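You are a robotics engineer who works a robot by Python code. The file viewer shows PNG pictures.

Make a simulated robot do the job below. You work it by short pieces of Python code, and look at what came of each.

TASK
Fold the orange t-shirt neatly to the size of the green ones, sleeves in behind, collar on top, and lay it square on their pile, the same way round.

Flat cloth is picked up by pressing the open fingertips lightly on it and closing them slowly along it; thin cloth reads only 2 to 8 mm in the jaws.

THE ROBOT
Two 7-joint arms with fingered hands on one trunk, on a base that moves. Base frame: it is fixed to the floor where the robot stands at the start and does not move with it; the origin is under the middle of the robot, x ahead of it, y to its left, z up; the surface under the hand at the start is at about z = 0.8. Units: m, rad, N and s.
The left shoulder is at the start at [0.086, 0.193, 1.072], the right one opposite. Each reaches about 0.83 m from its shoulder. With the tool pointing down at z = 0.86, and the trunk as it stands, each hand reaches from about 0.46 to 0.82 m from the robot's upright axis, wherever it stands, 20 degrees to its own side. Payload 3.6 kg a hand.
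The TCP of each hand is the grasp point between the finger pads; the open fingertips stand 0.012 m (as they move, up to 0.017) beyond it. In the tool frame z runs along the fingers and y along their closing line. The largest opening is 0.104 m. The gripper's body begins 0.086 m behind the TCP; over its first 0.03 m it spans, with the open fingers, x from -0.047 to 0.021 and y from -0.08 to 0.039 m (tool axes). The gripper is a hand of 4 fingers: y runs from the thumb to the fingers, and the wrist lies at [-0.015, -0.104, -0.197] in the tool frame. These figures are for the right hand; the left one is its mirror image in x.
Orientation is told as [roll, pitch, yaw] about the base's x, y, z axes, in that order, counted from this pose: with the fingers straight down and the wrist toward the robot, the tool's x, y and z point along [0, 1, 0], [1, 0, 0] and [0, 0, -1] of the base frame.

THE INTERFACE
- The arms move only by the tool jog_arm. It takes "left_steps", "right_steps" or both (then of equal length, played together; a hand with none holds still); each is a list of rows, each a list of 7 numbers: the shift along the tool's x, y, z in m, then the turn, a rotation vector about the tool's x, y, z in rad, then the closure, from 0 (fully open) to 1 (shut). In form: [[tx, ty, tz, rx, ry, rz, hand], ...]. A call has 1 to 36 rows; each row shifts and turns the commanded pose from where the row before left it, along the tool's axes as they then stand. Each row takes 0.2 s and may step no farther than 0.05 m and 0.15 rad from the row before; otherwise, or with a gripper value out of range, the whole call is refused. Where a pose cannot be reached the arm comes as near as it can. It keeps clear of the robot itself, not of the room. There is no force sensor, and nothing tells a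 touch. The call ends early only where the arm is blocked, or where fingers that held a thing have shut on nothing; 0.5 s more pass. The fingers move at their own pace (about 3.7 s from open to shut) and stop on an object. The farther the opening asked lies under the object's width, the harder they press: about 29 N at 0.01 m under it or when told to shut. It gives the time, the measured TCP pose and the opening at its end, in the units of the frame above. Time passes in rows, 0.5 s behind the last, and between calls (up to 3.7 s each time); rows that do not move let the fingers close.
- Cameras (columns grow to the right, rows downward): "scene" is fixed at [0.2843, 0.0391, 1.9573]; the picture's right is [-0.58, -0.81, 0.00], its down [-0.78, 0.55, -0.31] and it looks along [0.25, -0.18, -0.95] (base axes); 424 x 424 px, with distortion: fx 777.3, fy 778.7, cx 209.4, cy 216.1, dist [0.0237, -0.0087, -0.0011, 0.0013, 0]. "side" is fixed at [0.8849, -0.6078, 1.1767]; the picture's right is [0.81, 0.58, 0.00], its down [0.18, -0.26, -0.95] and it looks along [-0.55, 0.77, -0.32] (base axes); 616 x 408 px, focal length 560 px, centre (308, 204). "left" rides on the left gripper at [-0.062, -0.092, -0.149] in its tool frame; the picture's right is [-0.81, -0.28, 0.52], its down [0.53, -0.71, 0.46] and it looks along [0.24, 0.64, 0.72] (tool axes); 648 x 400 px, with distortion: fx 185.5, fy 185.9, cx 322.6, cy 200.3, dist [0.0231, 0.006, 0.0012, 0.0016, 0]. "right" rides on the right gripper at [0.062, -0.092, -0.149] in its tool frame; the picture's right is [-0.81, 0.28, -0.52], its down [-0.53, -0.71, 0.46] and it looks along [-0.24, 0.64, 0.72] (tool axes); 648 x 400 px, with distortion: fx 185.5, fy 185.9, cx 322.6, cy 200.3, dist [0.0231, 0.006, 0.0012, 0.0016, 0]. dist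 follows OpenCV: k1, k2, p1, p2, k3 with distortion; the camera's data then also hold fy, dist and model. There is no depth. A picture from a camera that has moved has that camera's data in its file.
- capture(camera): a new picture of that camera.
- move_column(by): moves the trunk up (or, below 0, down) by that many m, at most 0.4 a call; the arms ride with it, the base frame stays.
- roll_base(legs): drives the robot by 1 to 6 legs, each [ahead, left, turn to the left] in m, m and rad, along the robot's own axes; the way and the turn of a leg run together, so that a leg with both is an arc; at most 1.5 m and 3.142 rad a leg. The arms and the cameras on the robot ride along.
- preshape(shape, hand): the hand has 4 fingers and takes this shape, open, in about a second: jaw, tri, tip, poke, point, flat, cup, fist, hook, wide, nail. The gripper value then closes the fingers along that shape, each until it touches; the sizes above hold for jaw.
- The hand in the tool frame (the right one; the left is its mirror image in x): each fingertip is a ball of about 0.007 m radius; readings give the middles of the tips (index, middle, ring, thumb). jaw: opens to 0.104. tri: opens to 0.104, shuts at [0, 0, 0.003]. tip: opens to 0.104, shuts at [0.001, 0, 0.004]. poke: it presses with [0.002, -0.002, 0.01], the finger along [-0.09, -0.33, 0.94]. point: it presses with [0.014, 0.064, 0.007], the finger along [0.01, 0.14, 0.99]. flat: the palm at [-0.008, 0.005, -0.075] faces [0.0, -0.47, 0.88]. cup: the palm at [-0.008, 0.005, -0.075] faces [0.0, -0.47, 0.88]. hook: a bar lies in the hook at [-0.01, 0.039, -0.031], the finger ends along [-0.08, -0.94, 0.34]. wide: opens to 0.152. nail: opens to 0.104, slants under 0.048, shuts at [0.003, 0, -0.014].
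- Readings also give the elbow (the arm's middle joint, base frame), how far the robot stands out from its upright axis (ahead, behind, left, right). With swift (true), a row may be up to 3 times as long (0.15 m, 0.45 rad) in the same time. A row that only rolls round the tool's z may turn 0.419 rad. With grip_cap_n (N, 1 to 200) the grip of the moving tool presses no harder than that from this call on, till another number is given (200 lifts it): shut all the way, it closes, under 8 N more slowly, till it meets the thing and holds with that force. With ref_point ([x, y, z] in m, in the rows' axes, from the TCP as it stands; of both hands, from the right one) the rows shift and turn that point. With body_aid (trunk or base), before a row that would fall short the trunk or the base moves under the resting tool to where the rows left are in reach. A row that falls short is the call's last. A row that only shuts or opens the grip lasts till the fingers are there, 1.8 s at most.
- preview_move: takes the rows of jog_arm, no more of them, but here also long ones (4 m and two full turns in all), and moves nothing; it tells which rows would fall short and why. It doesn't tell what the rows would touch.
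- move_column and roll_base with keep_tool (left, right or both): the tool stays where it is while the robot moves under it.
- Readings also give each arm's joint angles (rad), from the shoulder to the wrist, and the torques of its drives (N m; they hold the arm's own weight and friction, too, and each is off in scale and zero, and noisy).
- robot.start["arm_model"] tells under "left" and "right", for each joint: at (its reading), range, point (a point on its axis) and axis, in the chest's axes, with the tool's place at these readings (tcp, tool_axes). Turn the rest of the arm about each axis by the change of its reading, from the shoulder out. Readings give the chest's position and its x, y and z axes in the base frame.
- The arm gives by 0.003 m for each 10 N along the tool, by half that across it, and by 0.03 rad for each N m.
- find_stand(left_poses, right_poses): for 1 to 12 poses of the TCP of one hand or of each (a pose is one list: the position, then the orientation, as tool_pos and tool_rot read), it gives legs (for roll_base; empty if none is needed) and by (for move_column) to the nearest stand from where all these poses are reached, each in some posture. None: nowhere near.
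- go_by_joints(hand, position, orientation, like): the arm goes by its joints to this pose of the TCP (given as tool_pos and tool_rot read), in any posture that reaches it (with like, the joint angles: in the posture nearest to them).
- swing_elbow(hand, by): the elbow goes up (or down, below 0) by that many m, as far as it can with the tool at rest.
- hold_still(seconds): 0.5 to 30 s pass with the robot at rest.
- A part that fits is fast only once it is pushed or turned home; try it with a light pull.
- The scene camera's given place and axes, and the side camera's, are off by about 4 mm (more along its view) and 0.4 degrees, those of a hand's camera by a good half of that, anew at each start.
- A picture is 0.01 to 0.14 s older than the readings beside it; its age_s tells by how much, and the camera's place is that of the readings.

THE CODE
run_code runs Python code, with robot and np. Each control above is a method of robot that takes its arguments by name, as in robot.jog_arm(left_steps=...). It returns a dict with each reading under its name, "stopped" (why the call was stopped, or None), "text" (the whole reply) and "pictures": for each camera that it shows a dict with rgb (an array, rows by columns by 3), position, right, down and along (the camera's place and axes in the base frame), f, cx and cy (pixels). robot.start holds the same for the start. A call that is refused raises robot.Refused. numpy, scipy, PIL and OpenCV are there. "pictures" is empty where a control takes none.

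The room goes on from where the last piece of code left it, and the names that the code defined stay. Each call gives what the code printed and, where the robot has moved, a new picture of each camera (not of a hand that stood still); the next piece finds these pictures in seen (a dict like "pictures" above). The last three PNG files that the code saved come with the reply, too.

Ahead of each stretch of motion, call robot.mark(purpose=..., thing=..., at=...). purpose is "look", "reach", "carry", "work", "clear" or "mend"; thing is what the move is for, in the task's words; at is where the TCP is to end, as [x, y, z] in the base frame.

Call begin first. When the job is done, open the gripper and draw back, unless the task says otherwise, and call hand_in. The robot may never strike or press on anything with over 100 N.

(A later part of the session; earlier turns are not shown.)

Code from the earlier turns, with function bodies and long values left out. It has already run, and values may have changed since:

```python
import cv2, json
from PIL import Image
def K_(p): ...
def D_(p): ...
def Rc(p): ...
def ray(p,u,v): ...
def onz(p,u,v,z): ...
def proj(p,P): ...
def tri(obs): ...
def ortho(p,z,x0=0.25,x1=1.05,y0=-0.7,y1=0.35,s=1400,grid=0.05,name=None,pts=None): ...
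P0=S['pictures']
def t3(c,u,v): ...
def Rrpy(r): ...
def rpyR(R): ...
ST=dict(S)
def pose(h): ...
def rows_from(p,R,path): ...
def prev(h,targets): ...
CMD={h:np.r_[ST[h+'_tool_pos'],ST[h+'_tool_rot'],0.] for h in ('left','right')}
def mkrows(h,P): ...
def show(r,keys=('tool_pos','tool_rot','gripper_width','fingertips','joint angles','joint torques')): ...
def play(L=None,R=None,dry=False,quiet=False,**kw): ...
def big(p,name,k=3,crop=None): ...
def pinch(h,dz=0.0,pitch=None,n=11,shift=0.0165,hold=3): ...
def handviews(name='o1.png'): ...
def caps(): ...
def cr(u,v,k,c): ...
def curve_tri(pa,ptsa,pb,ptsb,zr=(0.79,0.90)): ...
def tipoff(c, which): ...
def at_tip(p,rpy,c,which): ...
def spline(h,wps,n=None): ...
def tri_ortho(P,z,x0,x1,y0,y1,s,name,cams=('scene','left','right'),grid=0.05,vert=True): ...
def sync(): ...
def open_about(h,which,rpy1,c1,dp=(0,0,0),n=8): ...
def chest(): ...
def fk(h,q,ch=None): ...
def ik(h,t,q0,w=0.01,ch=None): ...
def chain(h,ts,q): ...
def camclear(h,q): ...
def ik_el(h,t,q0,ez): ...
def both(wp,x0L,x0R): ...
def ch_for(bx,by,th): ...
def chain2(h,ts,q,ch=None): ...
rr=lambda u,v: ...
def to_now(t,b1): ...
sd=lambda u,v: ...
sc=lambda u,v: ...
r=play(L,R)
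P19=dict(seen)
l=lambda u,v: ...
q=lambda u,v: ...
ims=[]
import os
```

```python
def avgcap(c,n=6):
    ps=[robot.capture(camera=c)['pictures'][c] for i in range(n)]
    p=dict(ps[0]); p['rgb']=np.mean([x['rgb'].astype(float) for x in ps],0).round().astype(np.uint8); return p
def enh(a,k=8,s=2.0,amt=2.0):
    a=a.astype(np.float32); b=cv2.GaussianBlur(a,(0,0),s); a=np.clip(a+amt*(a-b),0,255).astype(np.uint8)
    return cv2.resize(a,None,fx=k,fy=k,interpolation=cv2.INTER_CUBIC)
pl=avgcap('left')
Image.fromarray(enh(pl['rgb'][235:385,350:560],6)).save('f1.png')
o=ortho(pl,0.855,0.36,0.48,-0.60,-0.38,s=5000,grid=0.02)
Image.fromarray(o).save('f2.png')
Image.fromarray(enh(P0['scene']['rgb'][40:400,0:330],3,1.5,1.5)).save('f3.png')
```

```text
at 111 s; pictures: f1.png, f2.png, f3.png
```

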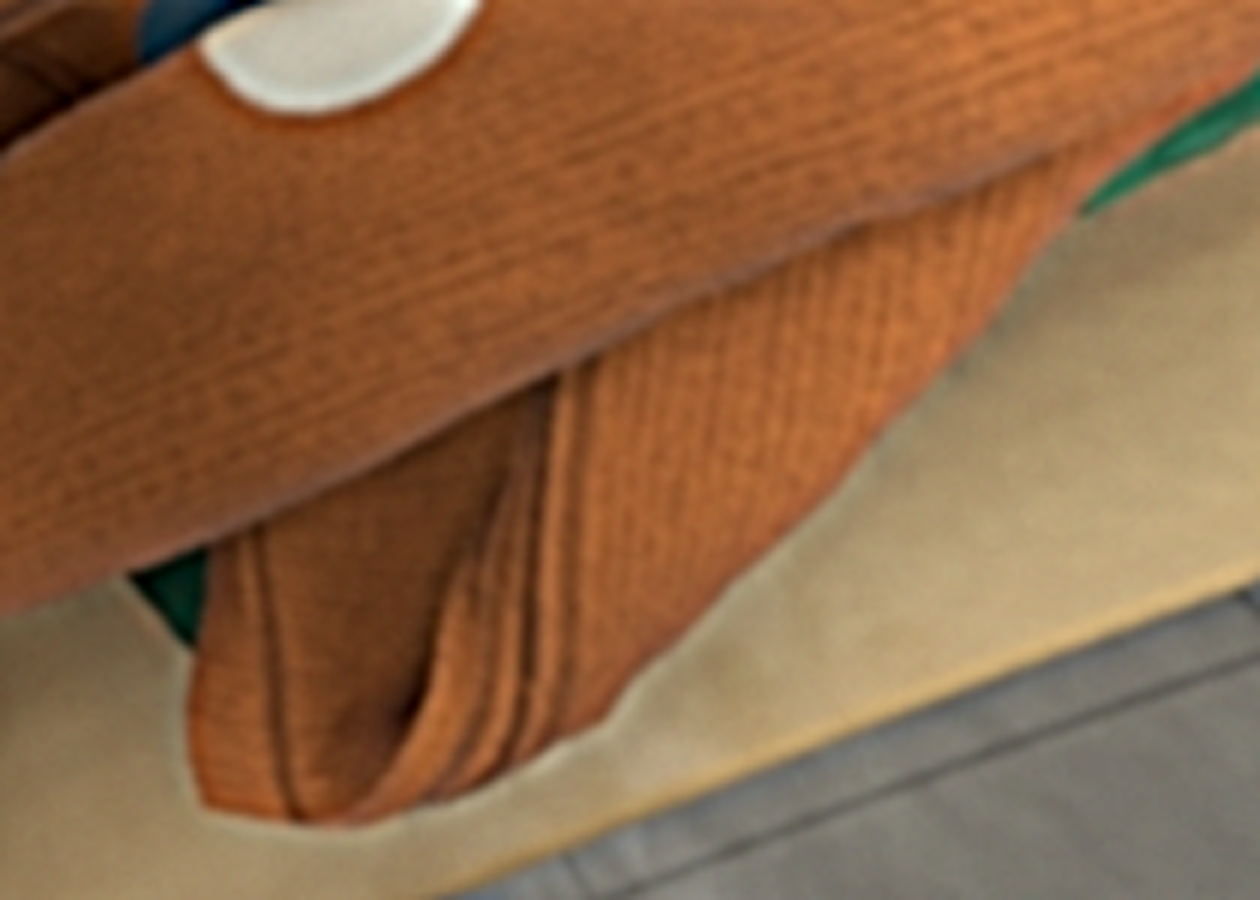

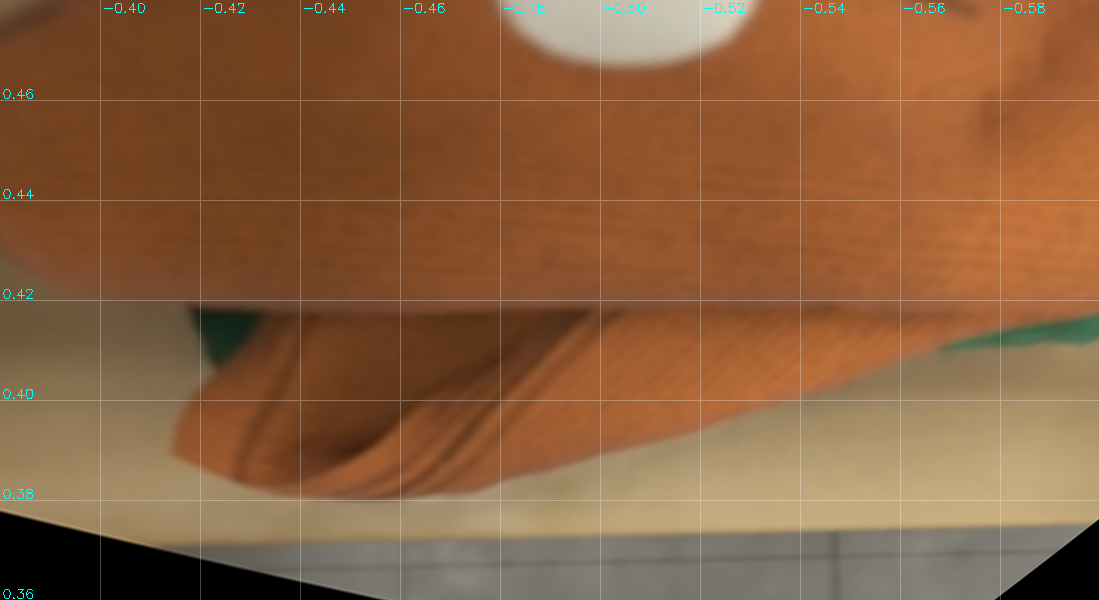

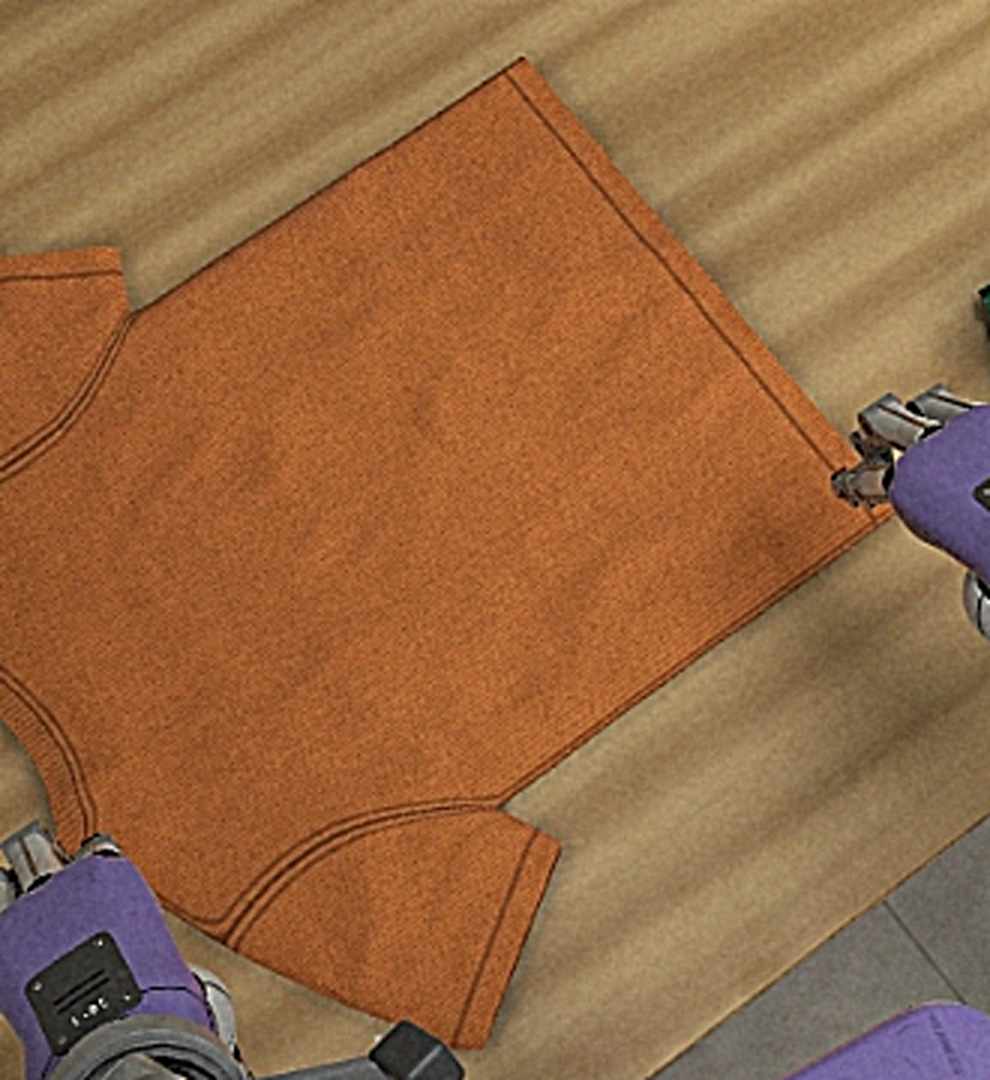

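```python
for roll,yaw in [(-0.2,0.0),(-0.25,-0.1),(-0.3,0.0)]:
    L=spline('left',[(3,[0.498,-0.462,0.912,roll,0,yaw,1.0]),(8,[0.498,-0.468,0.867,roll,0,yaw,1.0]),(26,[0.494,-0.468,0.872,roll,0,yaw,0.0])])
    print(roll,yaw); play(L,None,dry=True)
```

```text
-0.2 0.0
left_steps 26 max step 0.0153 0.1
every row is in reach
left fingertips at the last pose, as now bent (base frame): [[0.504, -0.475, 0.869], [0.504, -0.458, 0.865], [0.505, -0.441, 0.866], [0.483, -0.469, 0.869]]
-0.25 -0.1
left_steps 26 max step 0.0153 0.124
every row is in reach
left fingertips at the last pose, as now bent (base frame): [[0.504, -0.475, 0.869], [0.505, -0.459, 0.865], [0.508, -0.442, 0.864], [0.483, -0.467, 0.868]]
-0.3 0.0
left_steps 26 max step 0.0153 0.147
every row is in reach
left fingertips at the last pose, as now bent (base frame): [[0.504, -0.475, 0.869], [0.504, -0.459, 0.864], [0.505, -0.441, 0.863], [0.483, -0.469, 0.868]]
at 111 s; pictures: scene, side
```

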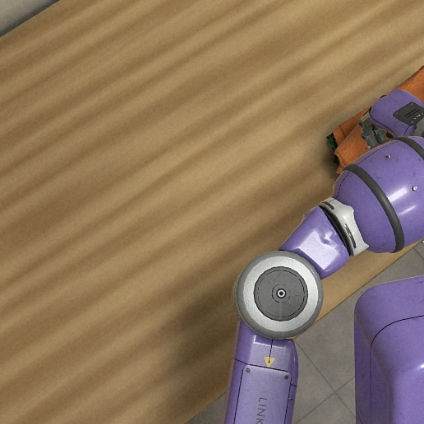

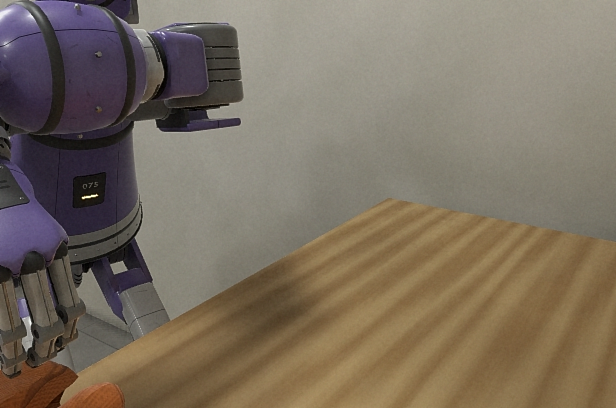

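```python
def ok(L=None,R=None):
    a={}
    if L is not None: a['left_steps']=mkrows('left',L)
    if R is not None: a['right_steps']=mkrows('right',R)
    t=robot.preview_move(**a)['text']; print(t.split('\n')[0][:500]); return t.startswith('every row is in reach')
L=spline('left',[(4,[0.498,-0.472,0.908,-0.2,0,0,1.0]),(8,[0.498,-0.476,0.869,-0.2,0,0,1.0]),(17,[0.496,-0.476,0.871,-0.2,0,0,0.5])])
if ok(L):
    robot.mark(purpose='work',thing='orange t-shirt',at=[0.496,-0.476,0.871])
    r=play(L,None)
    P20=caps()
    big(P20['left'],'g1.png',4,(230,110,560,400)); big(P20['right'],'g2.png',4,(100,160,400,400))
    tri_ortho(P20,0.86,0.35,0.65,-0.68,-0.28,2200,'g3.png',cams=('left','right'))
```

```text
every row is in reach
t 116.7 stopped None chest [0.0887, -0.0974, 1.0863] base [0.0244, -0.077, -0.302]
left cmd [0.496, -0.476, 0.871, -0.2, 0.0, 0.0, 0.5] err mm [0.4, 0.0, 0.2]
    tool_pos=[0.4964, -0.476, 0.8712] tool_rot=[-0.202, -0.005, 0.002] gripper_width=0.0505 fingertips=[[-0.0056, 0.0323, 0.0049], [0.0107, 0.0331, 0.0035], [0.0272, 0.0344, -0.0001], [-0.0008, -0.0345, 0.0033]] joint angles=[2.169, -0.36, -1.634, 1.011, 0.934, -1.431, 1.806] joint torques=[10.7, 0.54, 4.47, 0.21, -1.04, -0.04, 0.1]
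right cmd [0.497, -0.613, 0.866, 0.0, 0.75, -1.515, 1.0] err mm [-0.7, 0.0, -0.5]
    tool_pos=[0.4963, -0.613, 0.8655] tool_rot=[0.005, 0.749, -1.51] gripper_width=0.0043 fingertips=[[0.0062, 0.0079, 0.0027], [-0.0121, 0.008, 0.0029], [-0.0276, 0.0041, 0.002], [-0.0019, -0.0046, 0.0007]] joint angles=[2.222, 0.766, -1.695, 0.719, 1.758, -1.583, 1.162] joint torques=[17.69, 0.5, 4.09, -0.42, 0.05, -0.05, -0.06]
at 117 s; pictures: scene, left, side, g1.png, g2.png, g3.png
```

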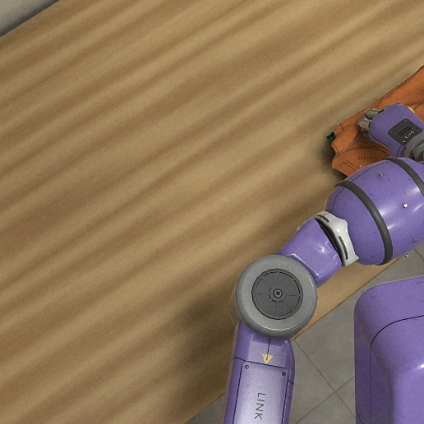

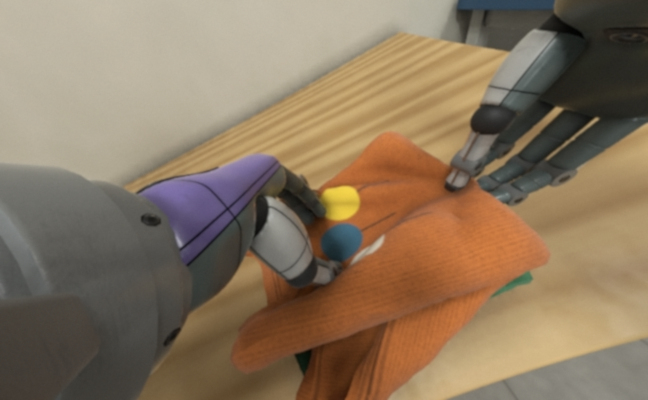

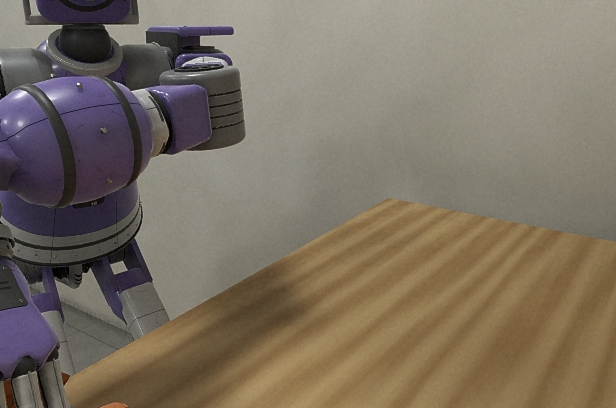

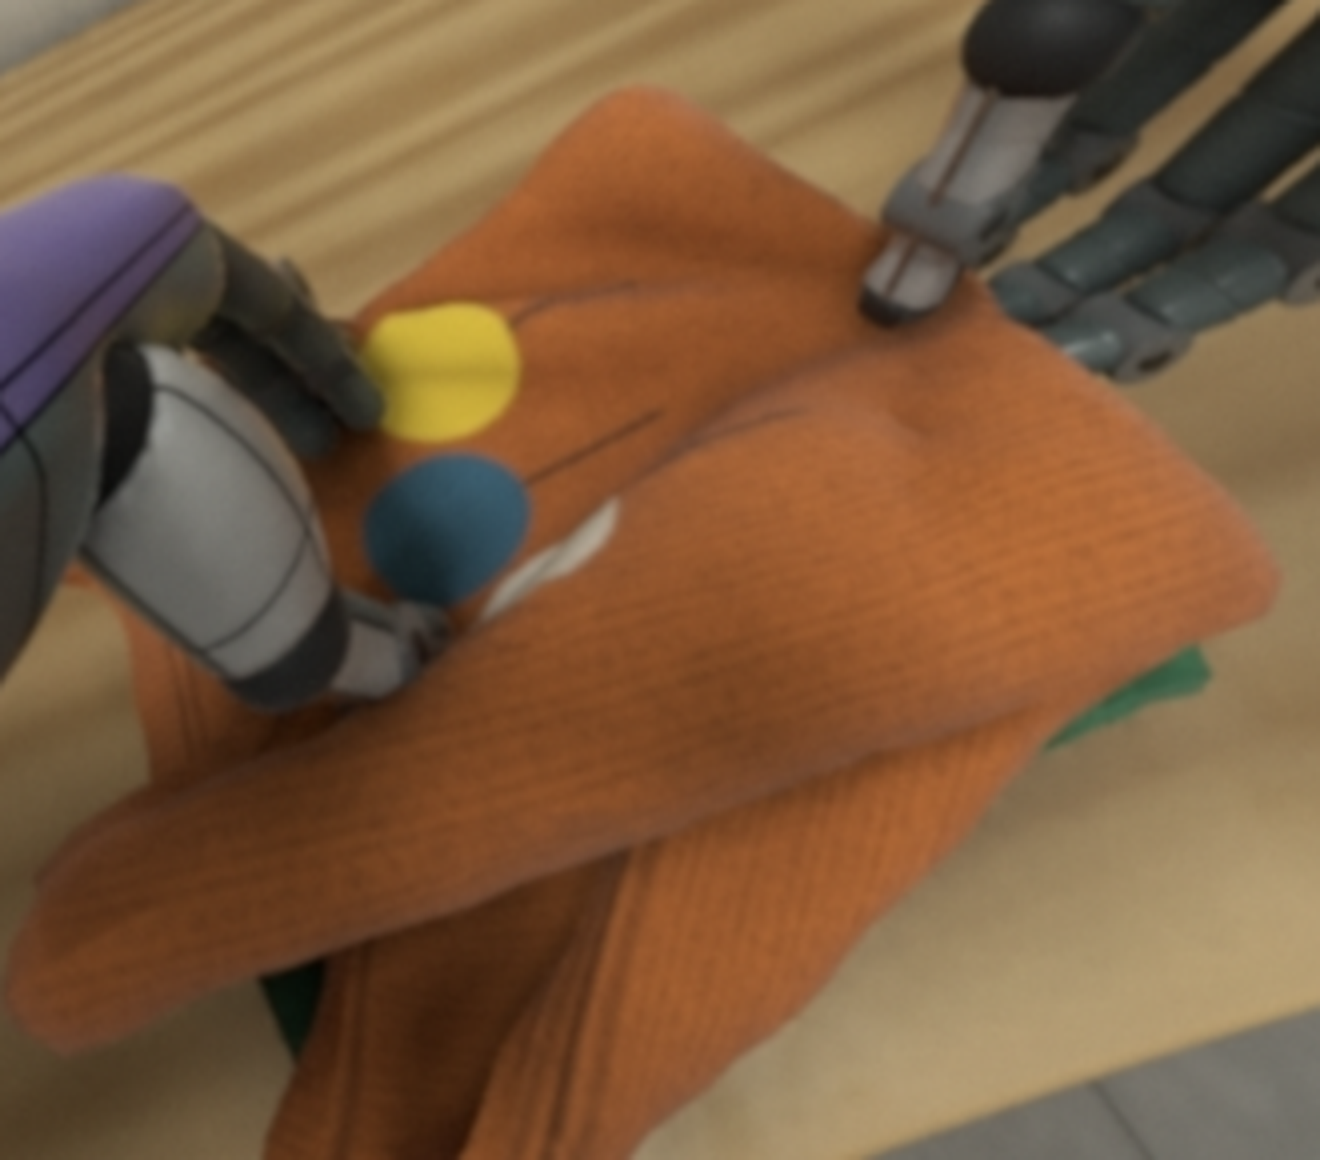

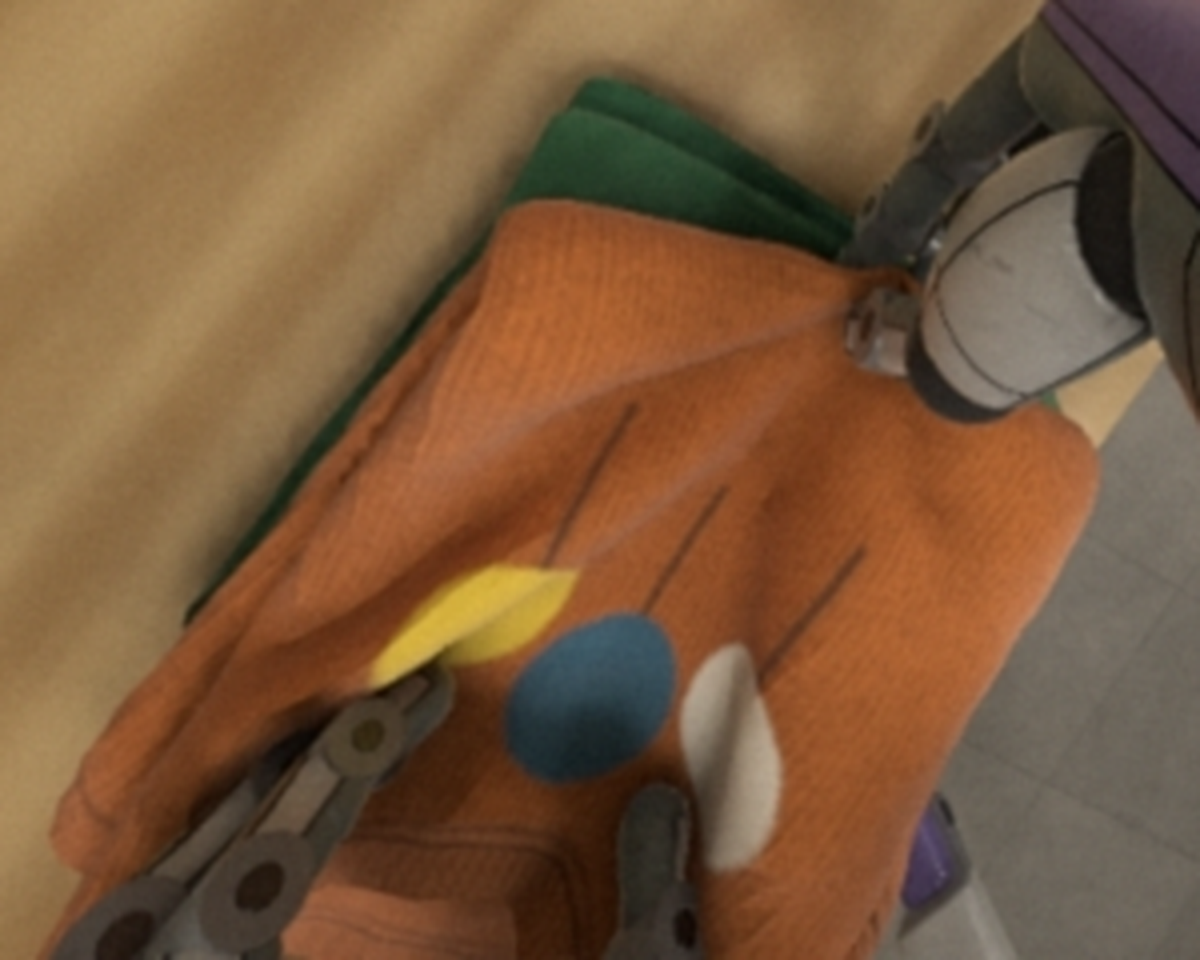

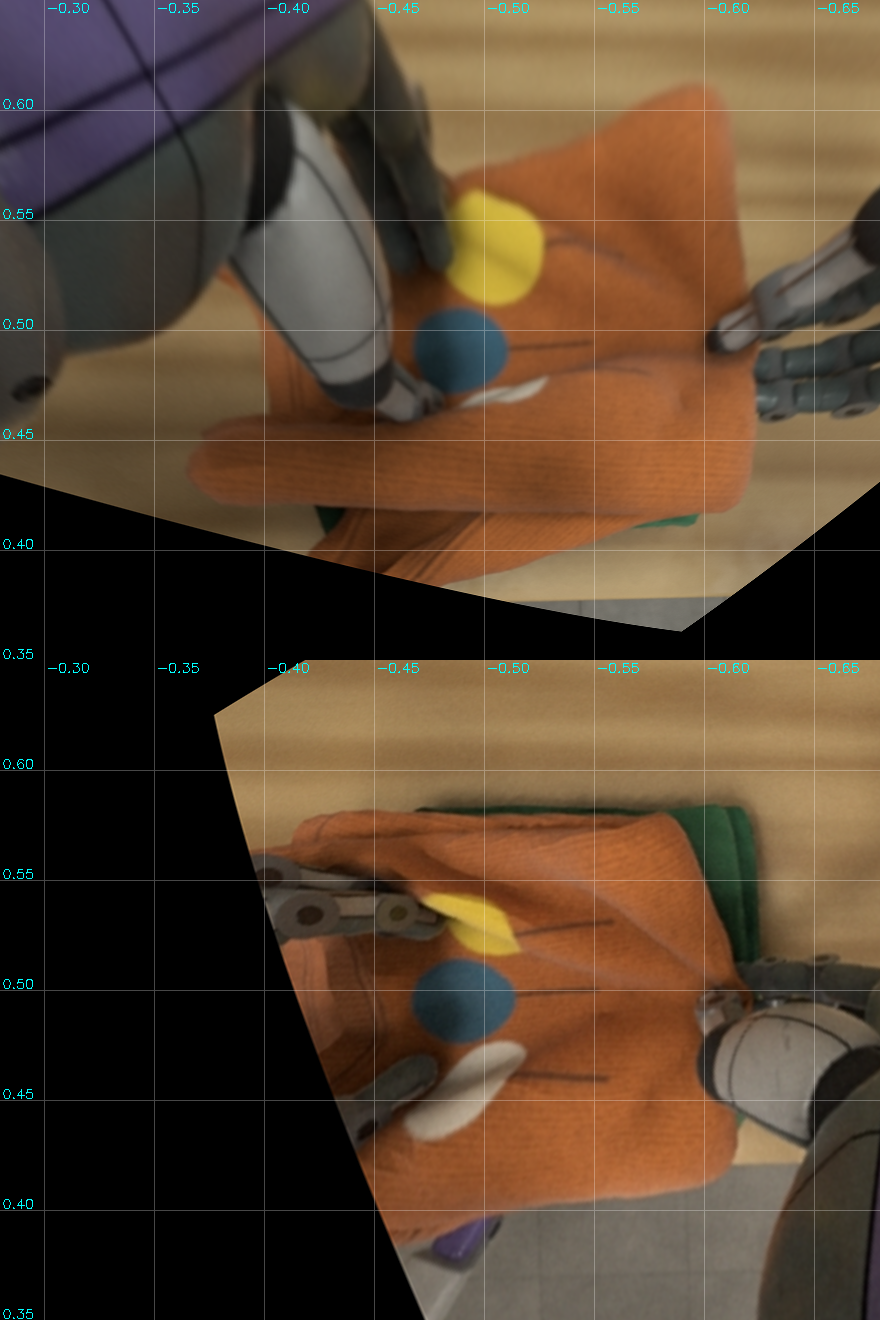

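```python
L=spline('left',[(9,[0.494,-0.474,0.873,-0.2,0,0,0.0])])
if ok(L):
    r=play(L,None)
    P21=caps()
    big(P21['left'],'h1.png',4,(200,110,560,400)); big(P21['right'],'h2.png',4,(90,160,400,400))
    tri_ortho(P21,0.86,0.35,0.65,-0.68,-0.28,1800,'h3.png',cams=('scene','left','right'))
```

```text
every row is in reach
t 122.1 stopped None chest [0.0887, -0.0974, 1.0863] base [0.0244, -0.077, -0.302]
left cmd [0.494, -0.474, 0.873, -0.2, 0.0, 0.0, 0.0] err mm [0.2, 0.0, -0.5]
    tool_pos=[0.4942, -0.474, 0.8725] tool_rot=[-0.202, -0.005, 0.002] gripper_width=0.1017 fingertips=[[-0.0063, 0.0588, 0.0023], [0.0109, 0.0583, 0.0041], [0.0268, 0.0604, 0.0005], [-0.001, -0.0591, 0.0018]] joint angles=[2.171, -0.351, -1.63, 1.033, 0.932, -1.442, 1.817] joint torques=[11.32, -0.01, 5.27, 0.41, -0.79, -0.13, 0.0]
right cmd [0.497, -0.613, 0.866, 0.0, 0.75, -1.515, 1.0] err mm [-0.6, 0.0, -0.5]
    tool_pos=[0.4964, -0.613, 0.8655] tool_rot=[0.005, 0.749, -1.51] gripper_width=0.0043 fingertips=[[0.0062, 0.0079, 0.0027], [-0.0121, 0.008, 0.0029], [-0.0276, 0.0041, 0.002], [-0.0019, -0.0046, 0.0007]] joint angles=[2.222, 0.766, -1.695, 0.719, 1.758, -1.583, 1.162] joint torques=[17.59, 0.5, 4.1, -0.45, 0.05, -0.04, -0.05]
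at 124 s; pictures: scene, left, side, h1.png, h2.png, h3.png
```

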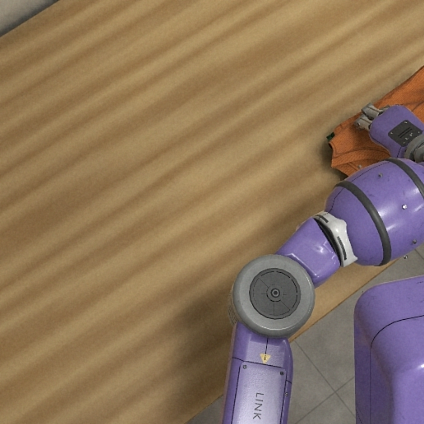

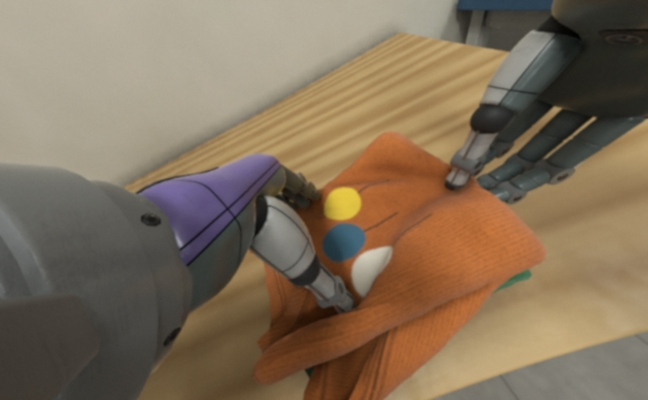

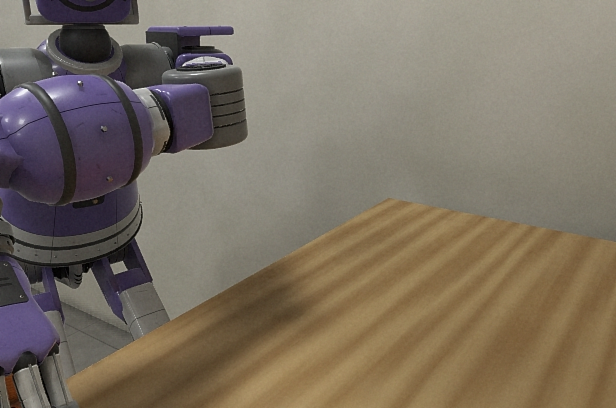

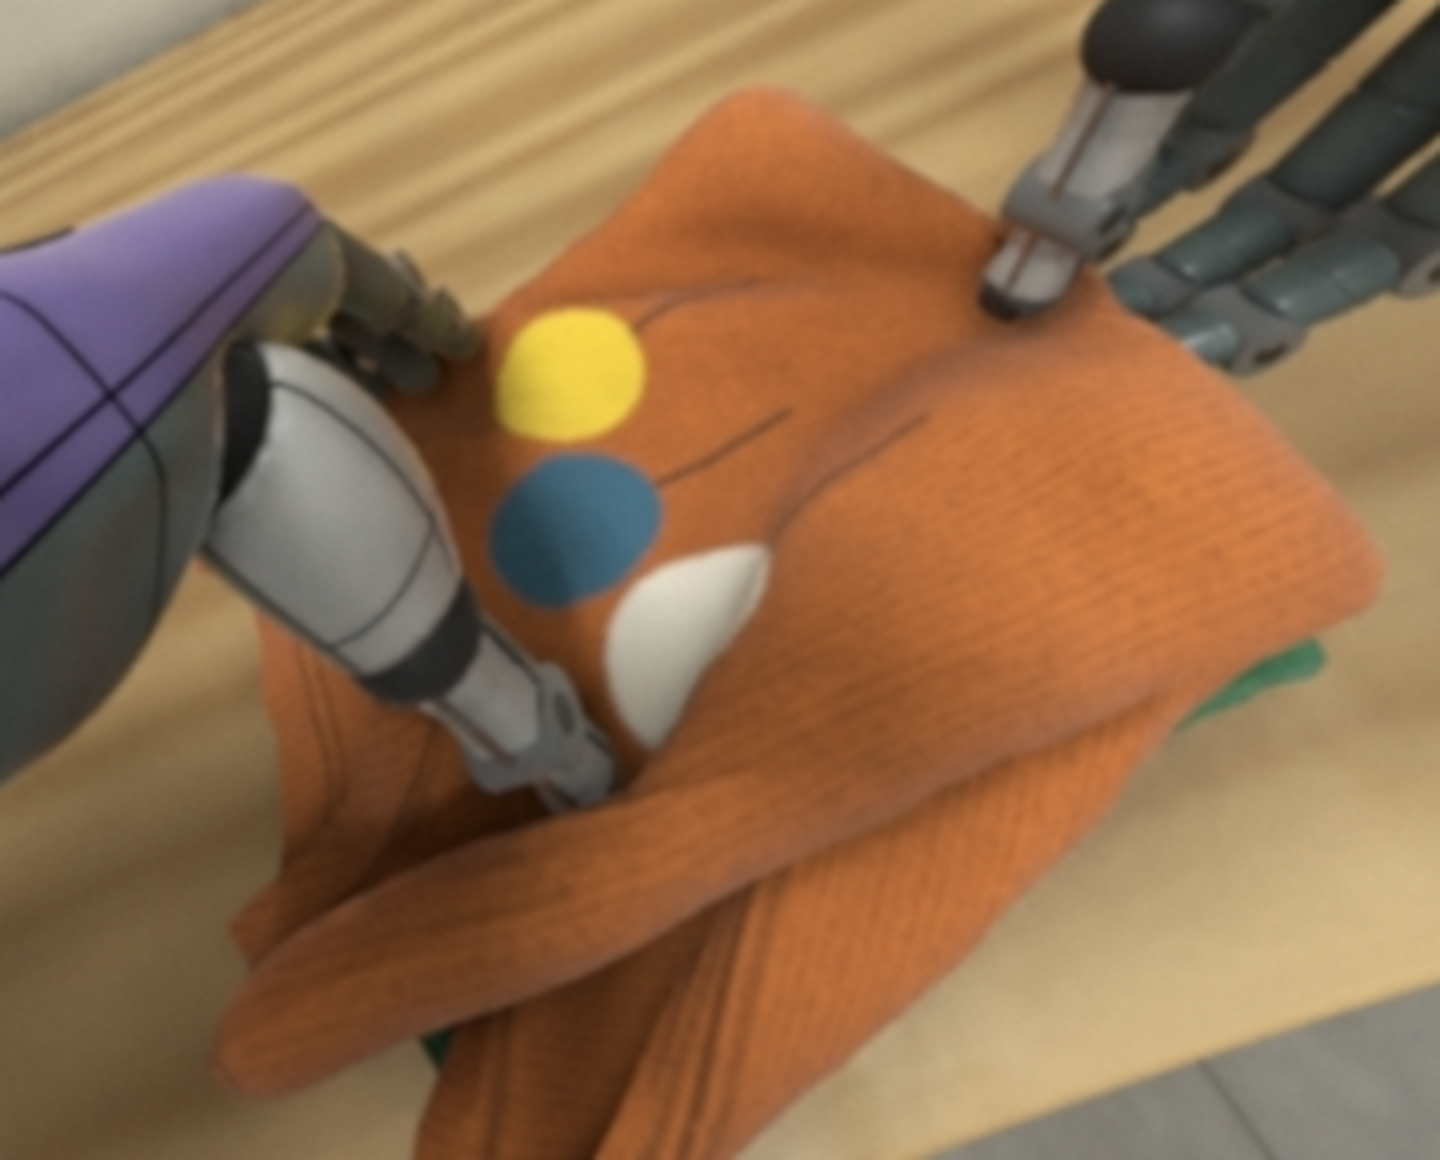

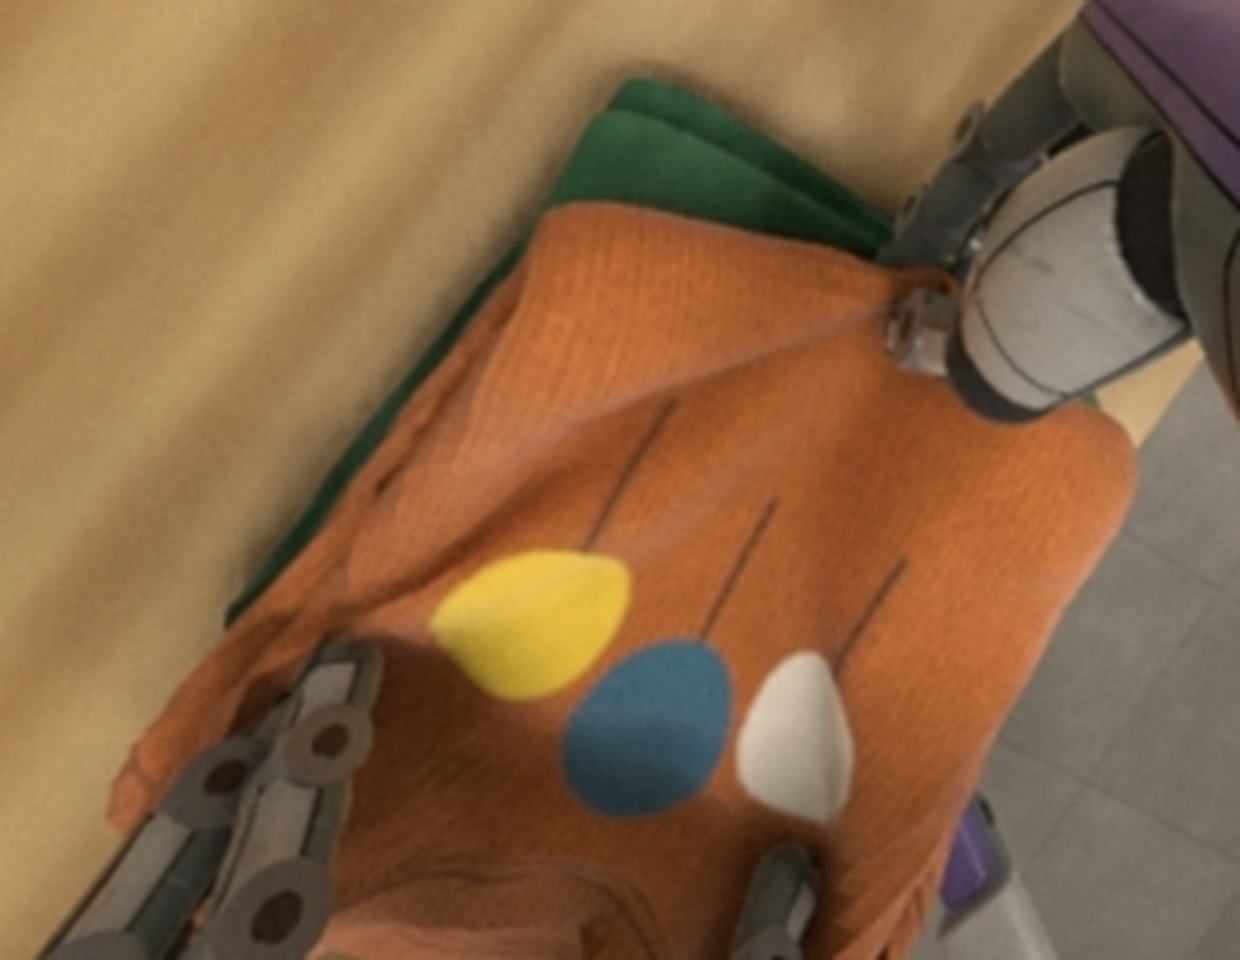

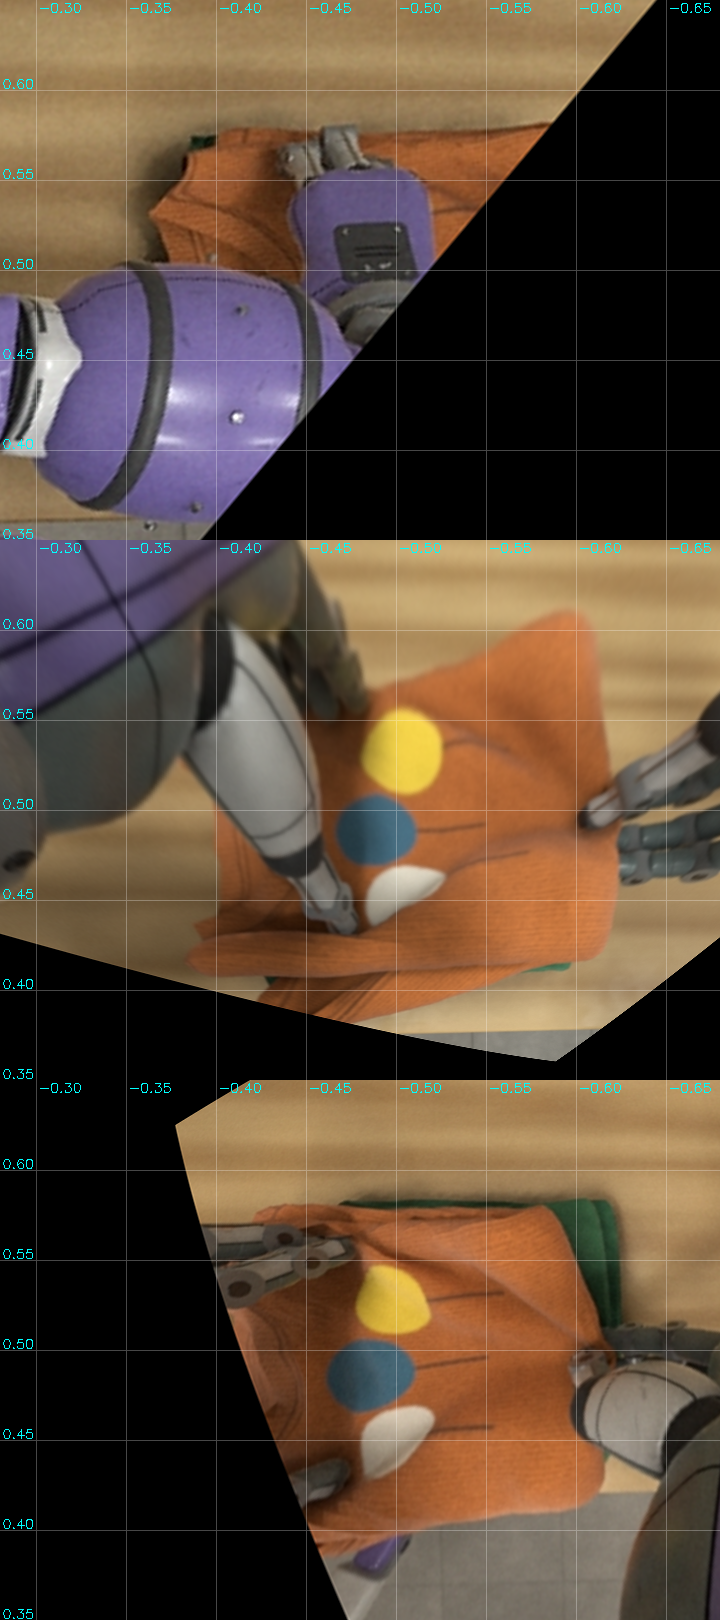

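```python
R1=open_about('right','thumb',[0,0.35,-1.515],0.6,dp=(0,0,0.002),n=8)
c0=CMD['right'].copy(); CMD['right']=R1[-1].copy()
R2=spline('right',[(3,[0.497,-0.64,0.895,0,0.33,-1.48,0.6]),(14,[0.44,-0.635,0.945,0,0.1,-0.75,0.6])]); CMD['right']=c0
R=np.vstack([R1,R2])
c=CMD['left'].copy()
L=spline('left',[(9,list(c)),(13,[0.494,-0.465,0.915,-0.2,0,-0.08,0.0]),(22,[0.48,-0.31,0.93,-0.05,0,-1.05,0.3])])
play(L,R,dry=True)
if ok(L,R):
    robot.mark(purpose='clear',thing='orange t-shirt',at=[0.44,-0.635,0.945])
    r=play(L,R)
    P22={c:avgcap(c,3) for c in ('scene','side','left','right')}
    big(P22['left'],'i1.png',2); big(P22['right'],'i2.png',2)
    tri_ortho(P22,0.86,0.35,0.65,-0.68,-0.28,1800,'i3.png',cams=('scene','left','right'))
```

```text
left_steps 22 max step 0.025 0.155
right_steps 22 max step 0.0138 0.099
every row is in reach
left fingertips at the last pose, as now bent (base frame): [[0.504, -0.364, 0.927], [0.518, -0.356, 0.925], [0.533, -0.348, 0.928], [0.45, -0.259, 0.928]]
right fingertips at the last pose, as now bent (base frame): [[0.45, -0.636, 0.941], [0.438, -0.648, 0.941], [0.424, -0.658, 0.943], [0.435, -0.633, 0.944]]
every row is in reach
left_steps 22 max step 0.025 0.155
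Traceback (most recent call last):
  File "code74", line 10, in <module>
    r=play(L,R)
  File "code5", line 29, in play
    r=robot.jog_arm(**a,**kw)
Refused: row 17 steps farther than a row can; nothing moved
at 126 s; pictures: scene, side
```

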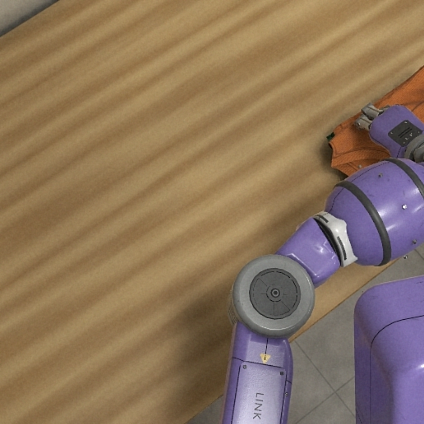

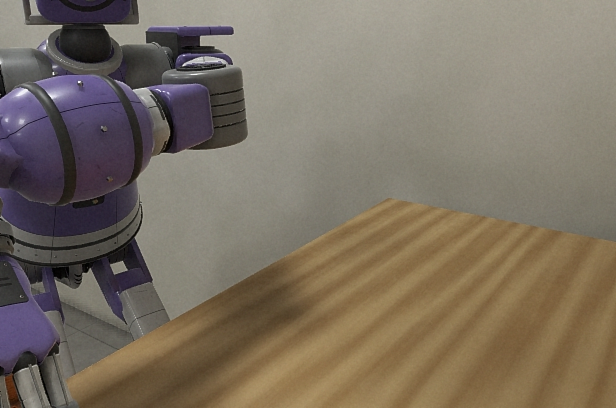

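```python
L=spline('left',[(9,list(CMD['left'])),(13,[0.494,-0.465,0.915,-0.2,0,-0.1,0.0]),(22,[0.475,-0.315,0.93,-0.05,0,-0.98,0.3])])
if ok(L,R):
    robot.mark(purpose='clear',thing='orange t-shirt',at=[0.44,-0.635,0.945])
    r=play(L,R)
    P22={c:avgcap(c,3) for c in ('scene','side','left','right')}
    big(P22['left'],'i1.png',2); big(P22['right'],'i2.png',2)
    tri_ortho(P22,0.86,0.35,0.65,-0.68,-0.28,1800,'i3.png',cams=('scene','left','right'))
```

```text
every row is in reach
t 133.6 stopped None chest [0.0885, -0.0974, 1.0871] base [0.0244, -0.077, -0.302]
left cmd [0.475, -0.315, 0.93, -0.05, 0.0, -0.98, 0.3] err mm [-0.3, 0.5, -0.5]
    tool_pos=[0.4747, -0.3145, 0.9295] tool_rot=[-0.044, -0.005, -0.974] gripper_width=0.0738 fingertips=[[-0.0063, 0.0448, 0.0039], [0.0112, 0.0437, 0.0034], [0.0281, 0.0448, -0.0013], [-0.0003, -0.0425, 0.0024]] joint angles=[2.255, 0.363, -1.515, 1.861, 1.201, -1.173, 0.929] joint torques=[10.55, 0.57, 7.81, 0.17, -0.53, 0.26, 0.05]
right cmd [0.44, -0.635, 0.945, 0.0, 0.1, -0.75, 0.6] err mm [-0.7, 0.1, -0.5]
    tool_pos=[0.4393, -0.6349, 0.9445] tool_rot=[0.0, 0.098, -0.75] gripper_width=0.0406 fingertips=[[0.0067, 0.0285, 0.0043], [-0.0106, 0.0284, 0.0039], [-0.0282, 0.0272, 0.0014], [0.0005, -0.0283, 0.0039]] joint angles=[2.529, 1.237, -1.796, 1.67, 1.276, -1.33, 0.906] joint torques=[11.26, -3.45, 6.92, -0.72, -0.3, 0.33, 0.03]
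at 134 s; pictures: scene, right, left, side, i1.png, i2.png, i3.png
```

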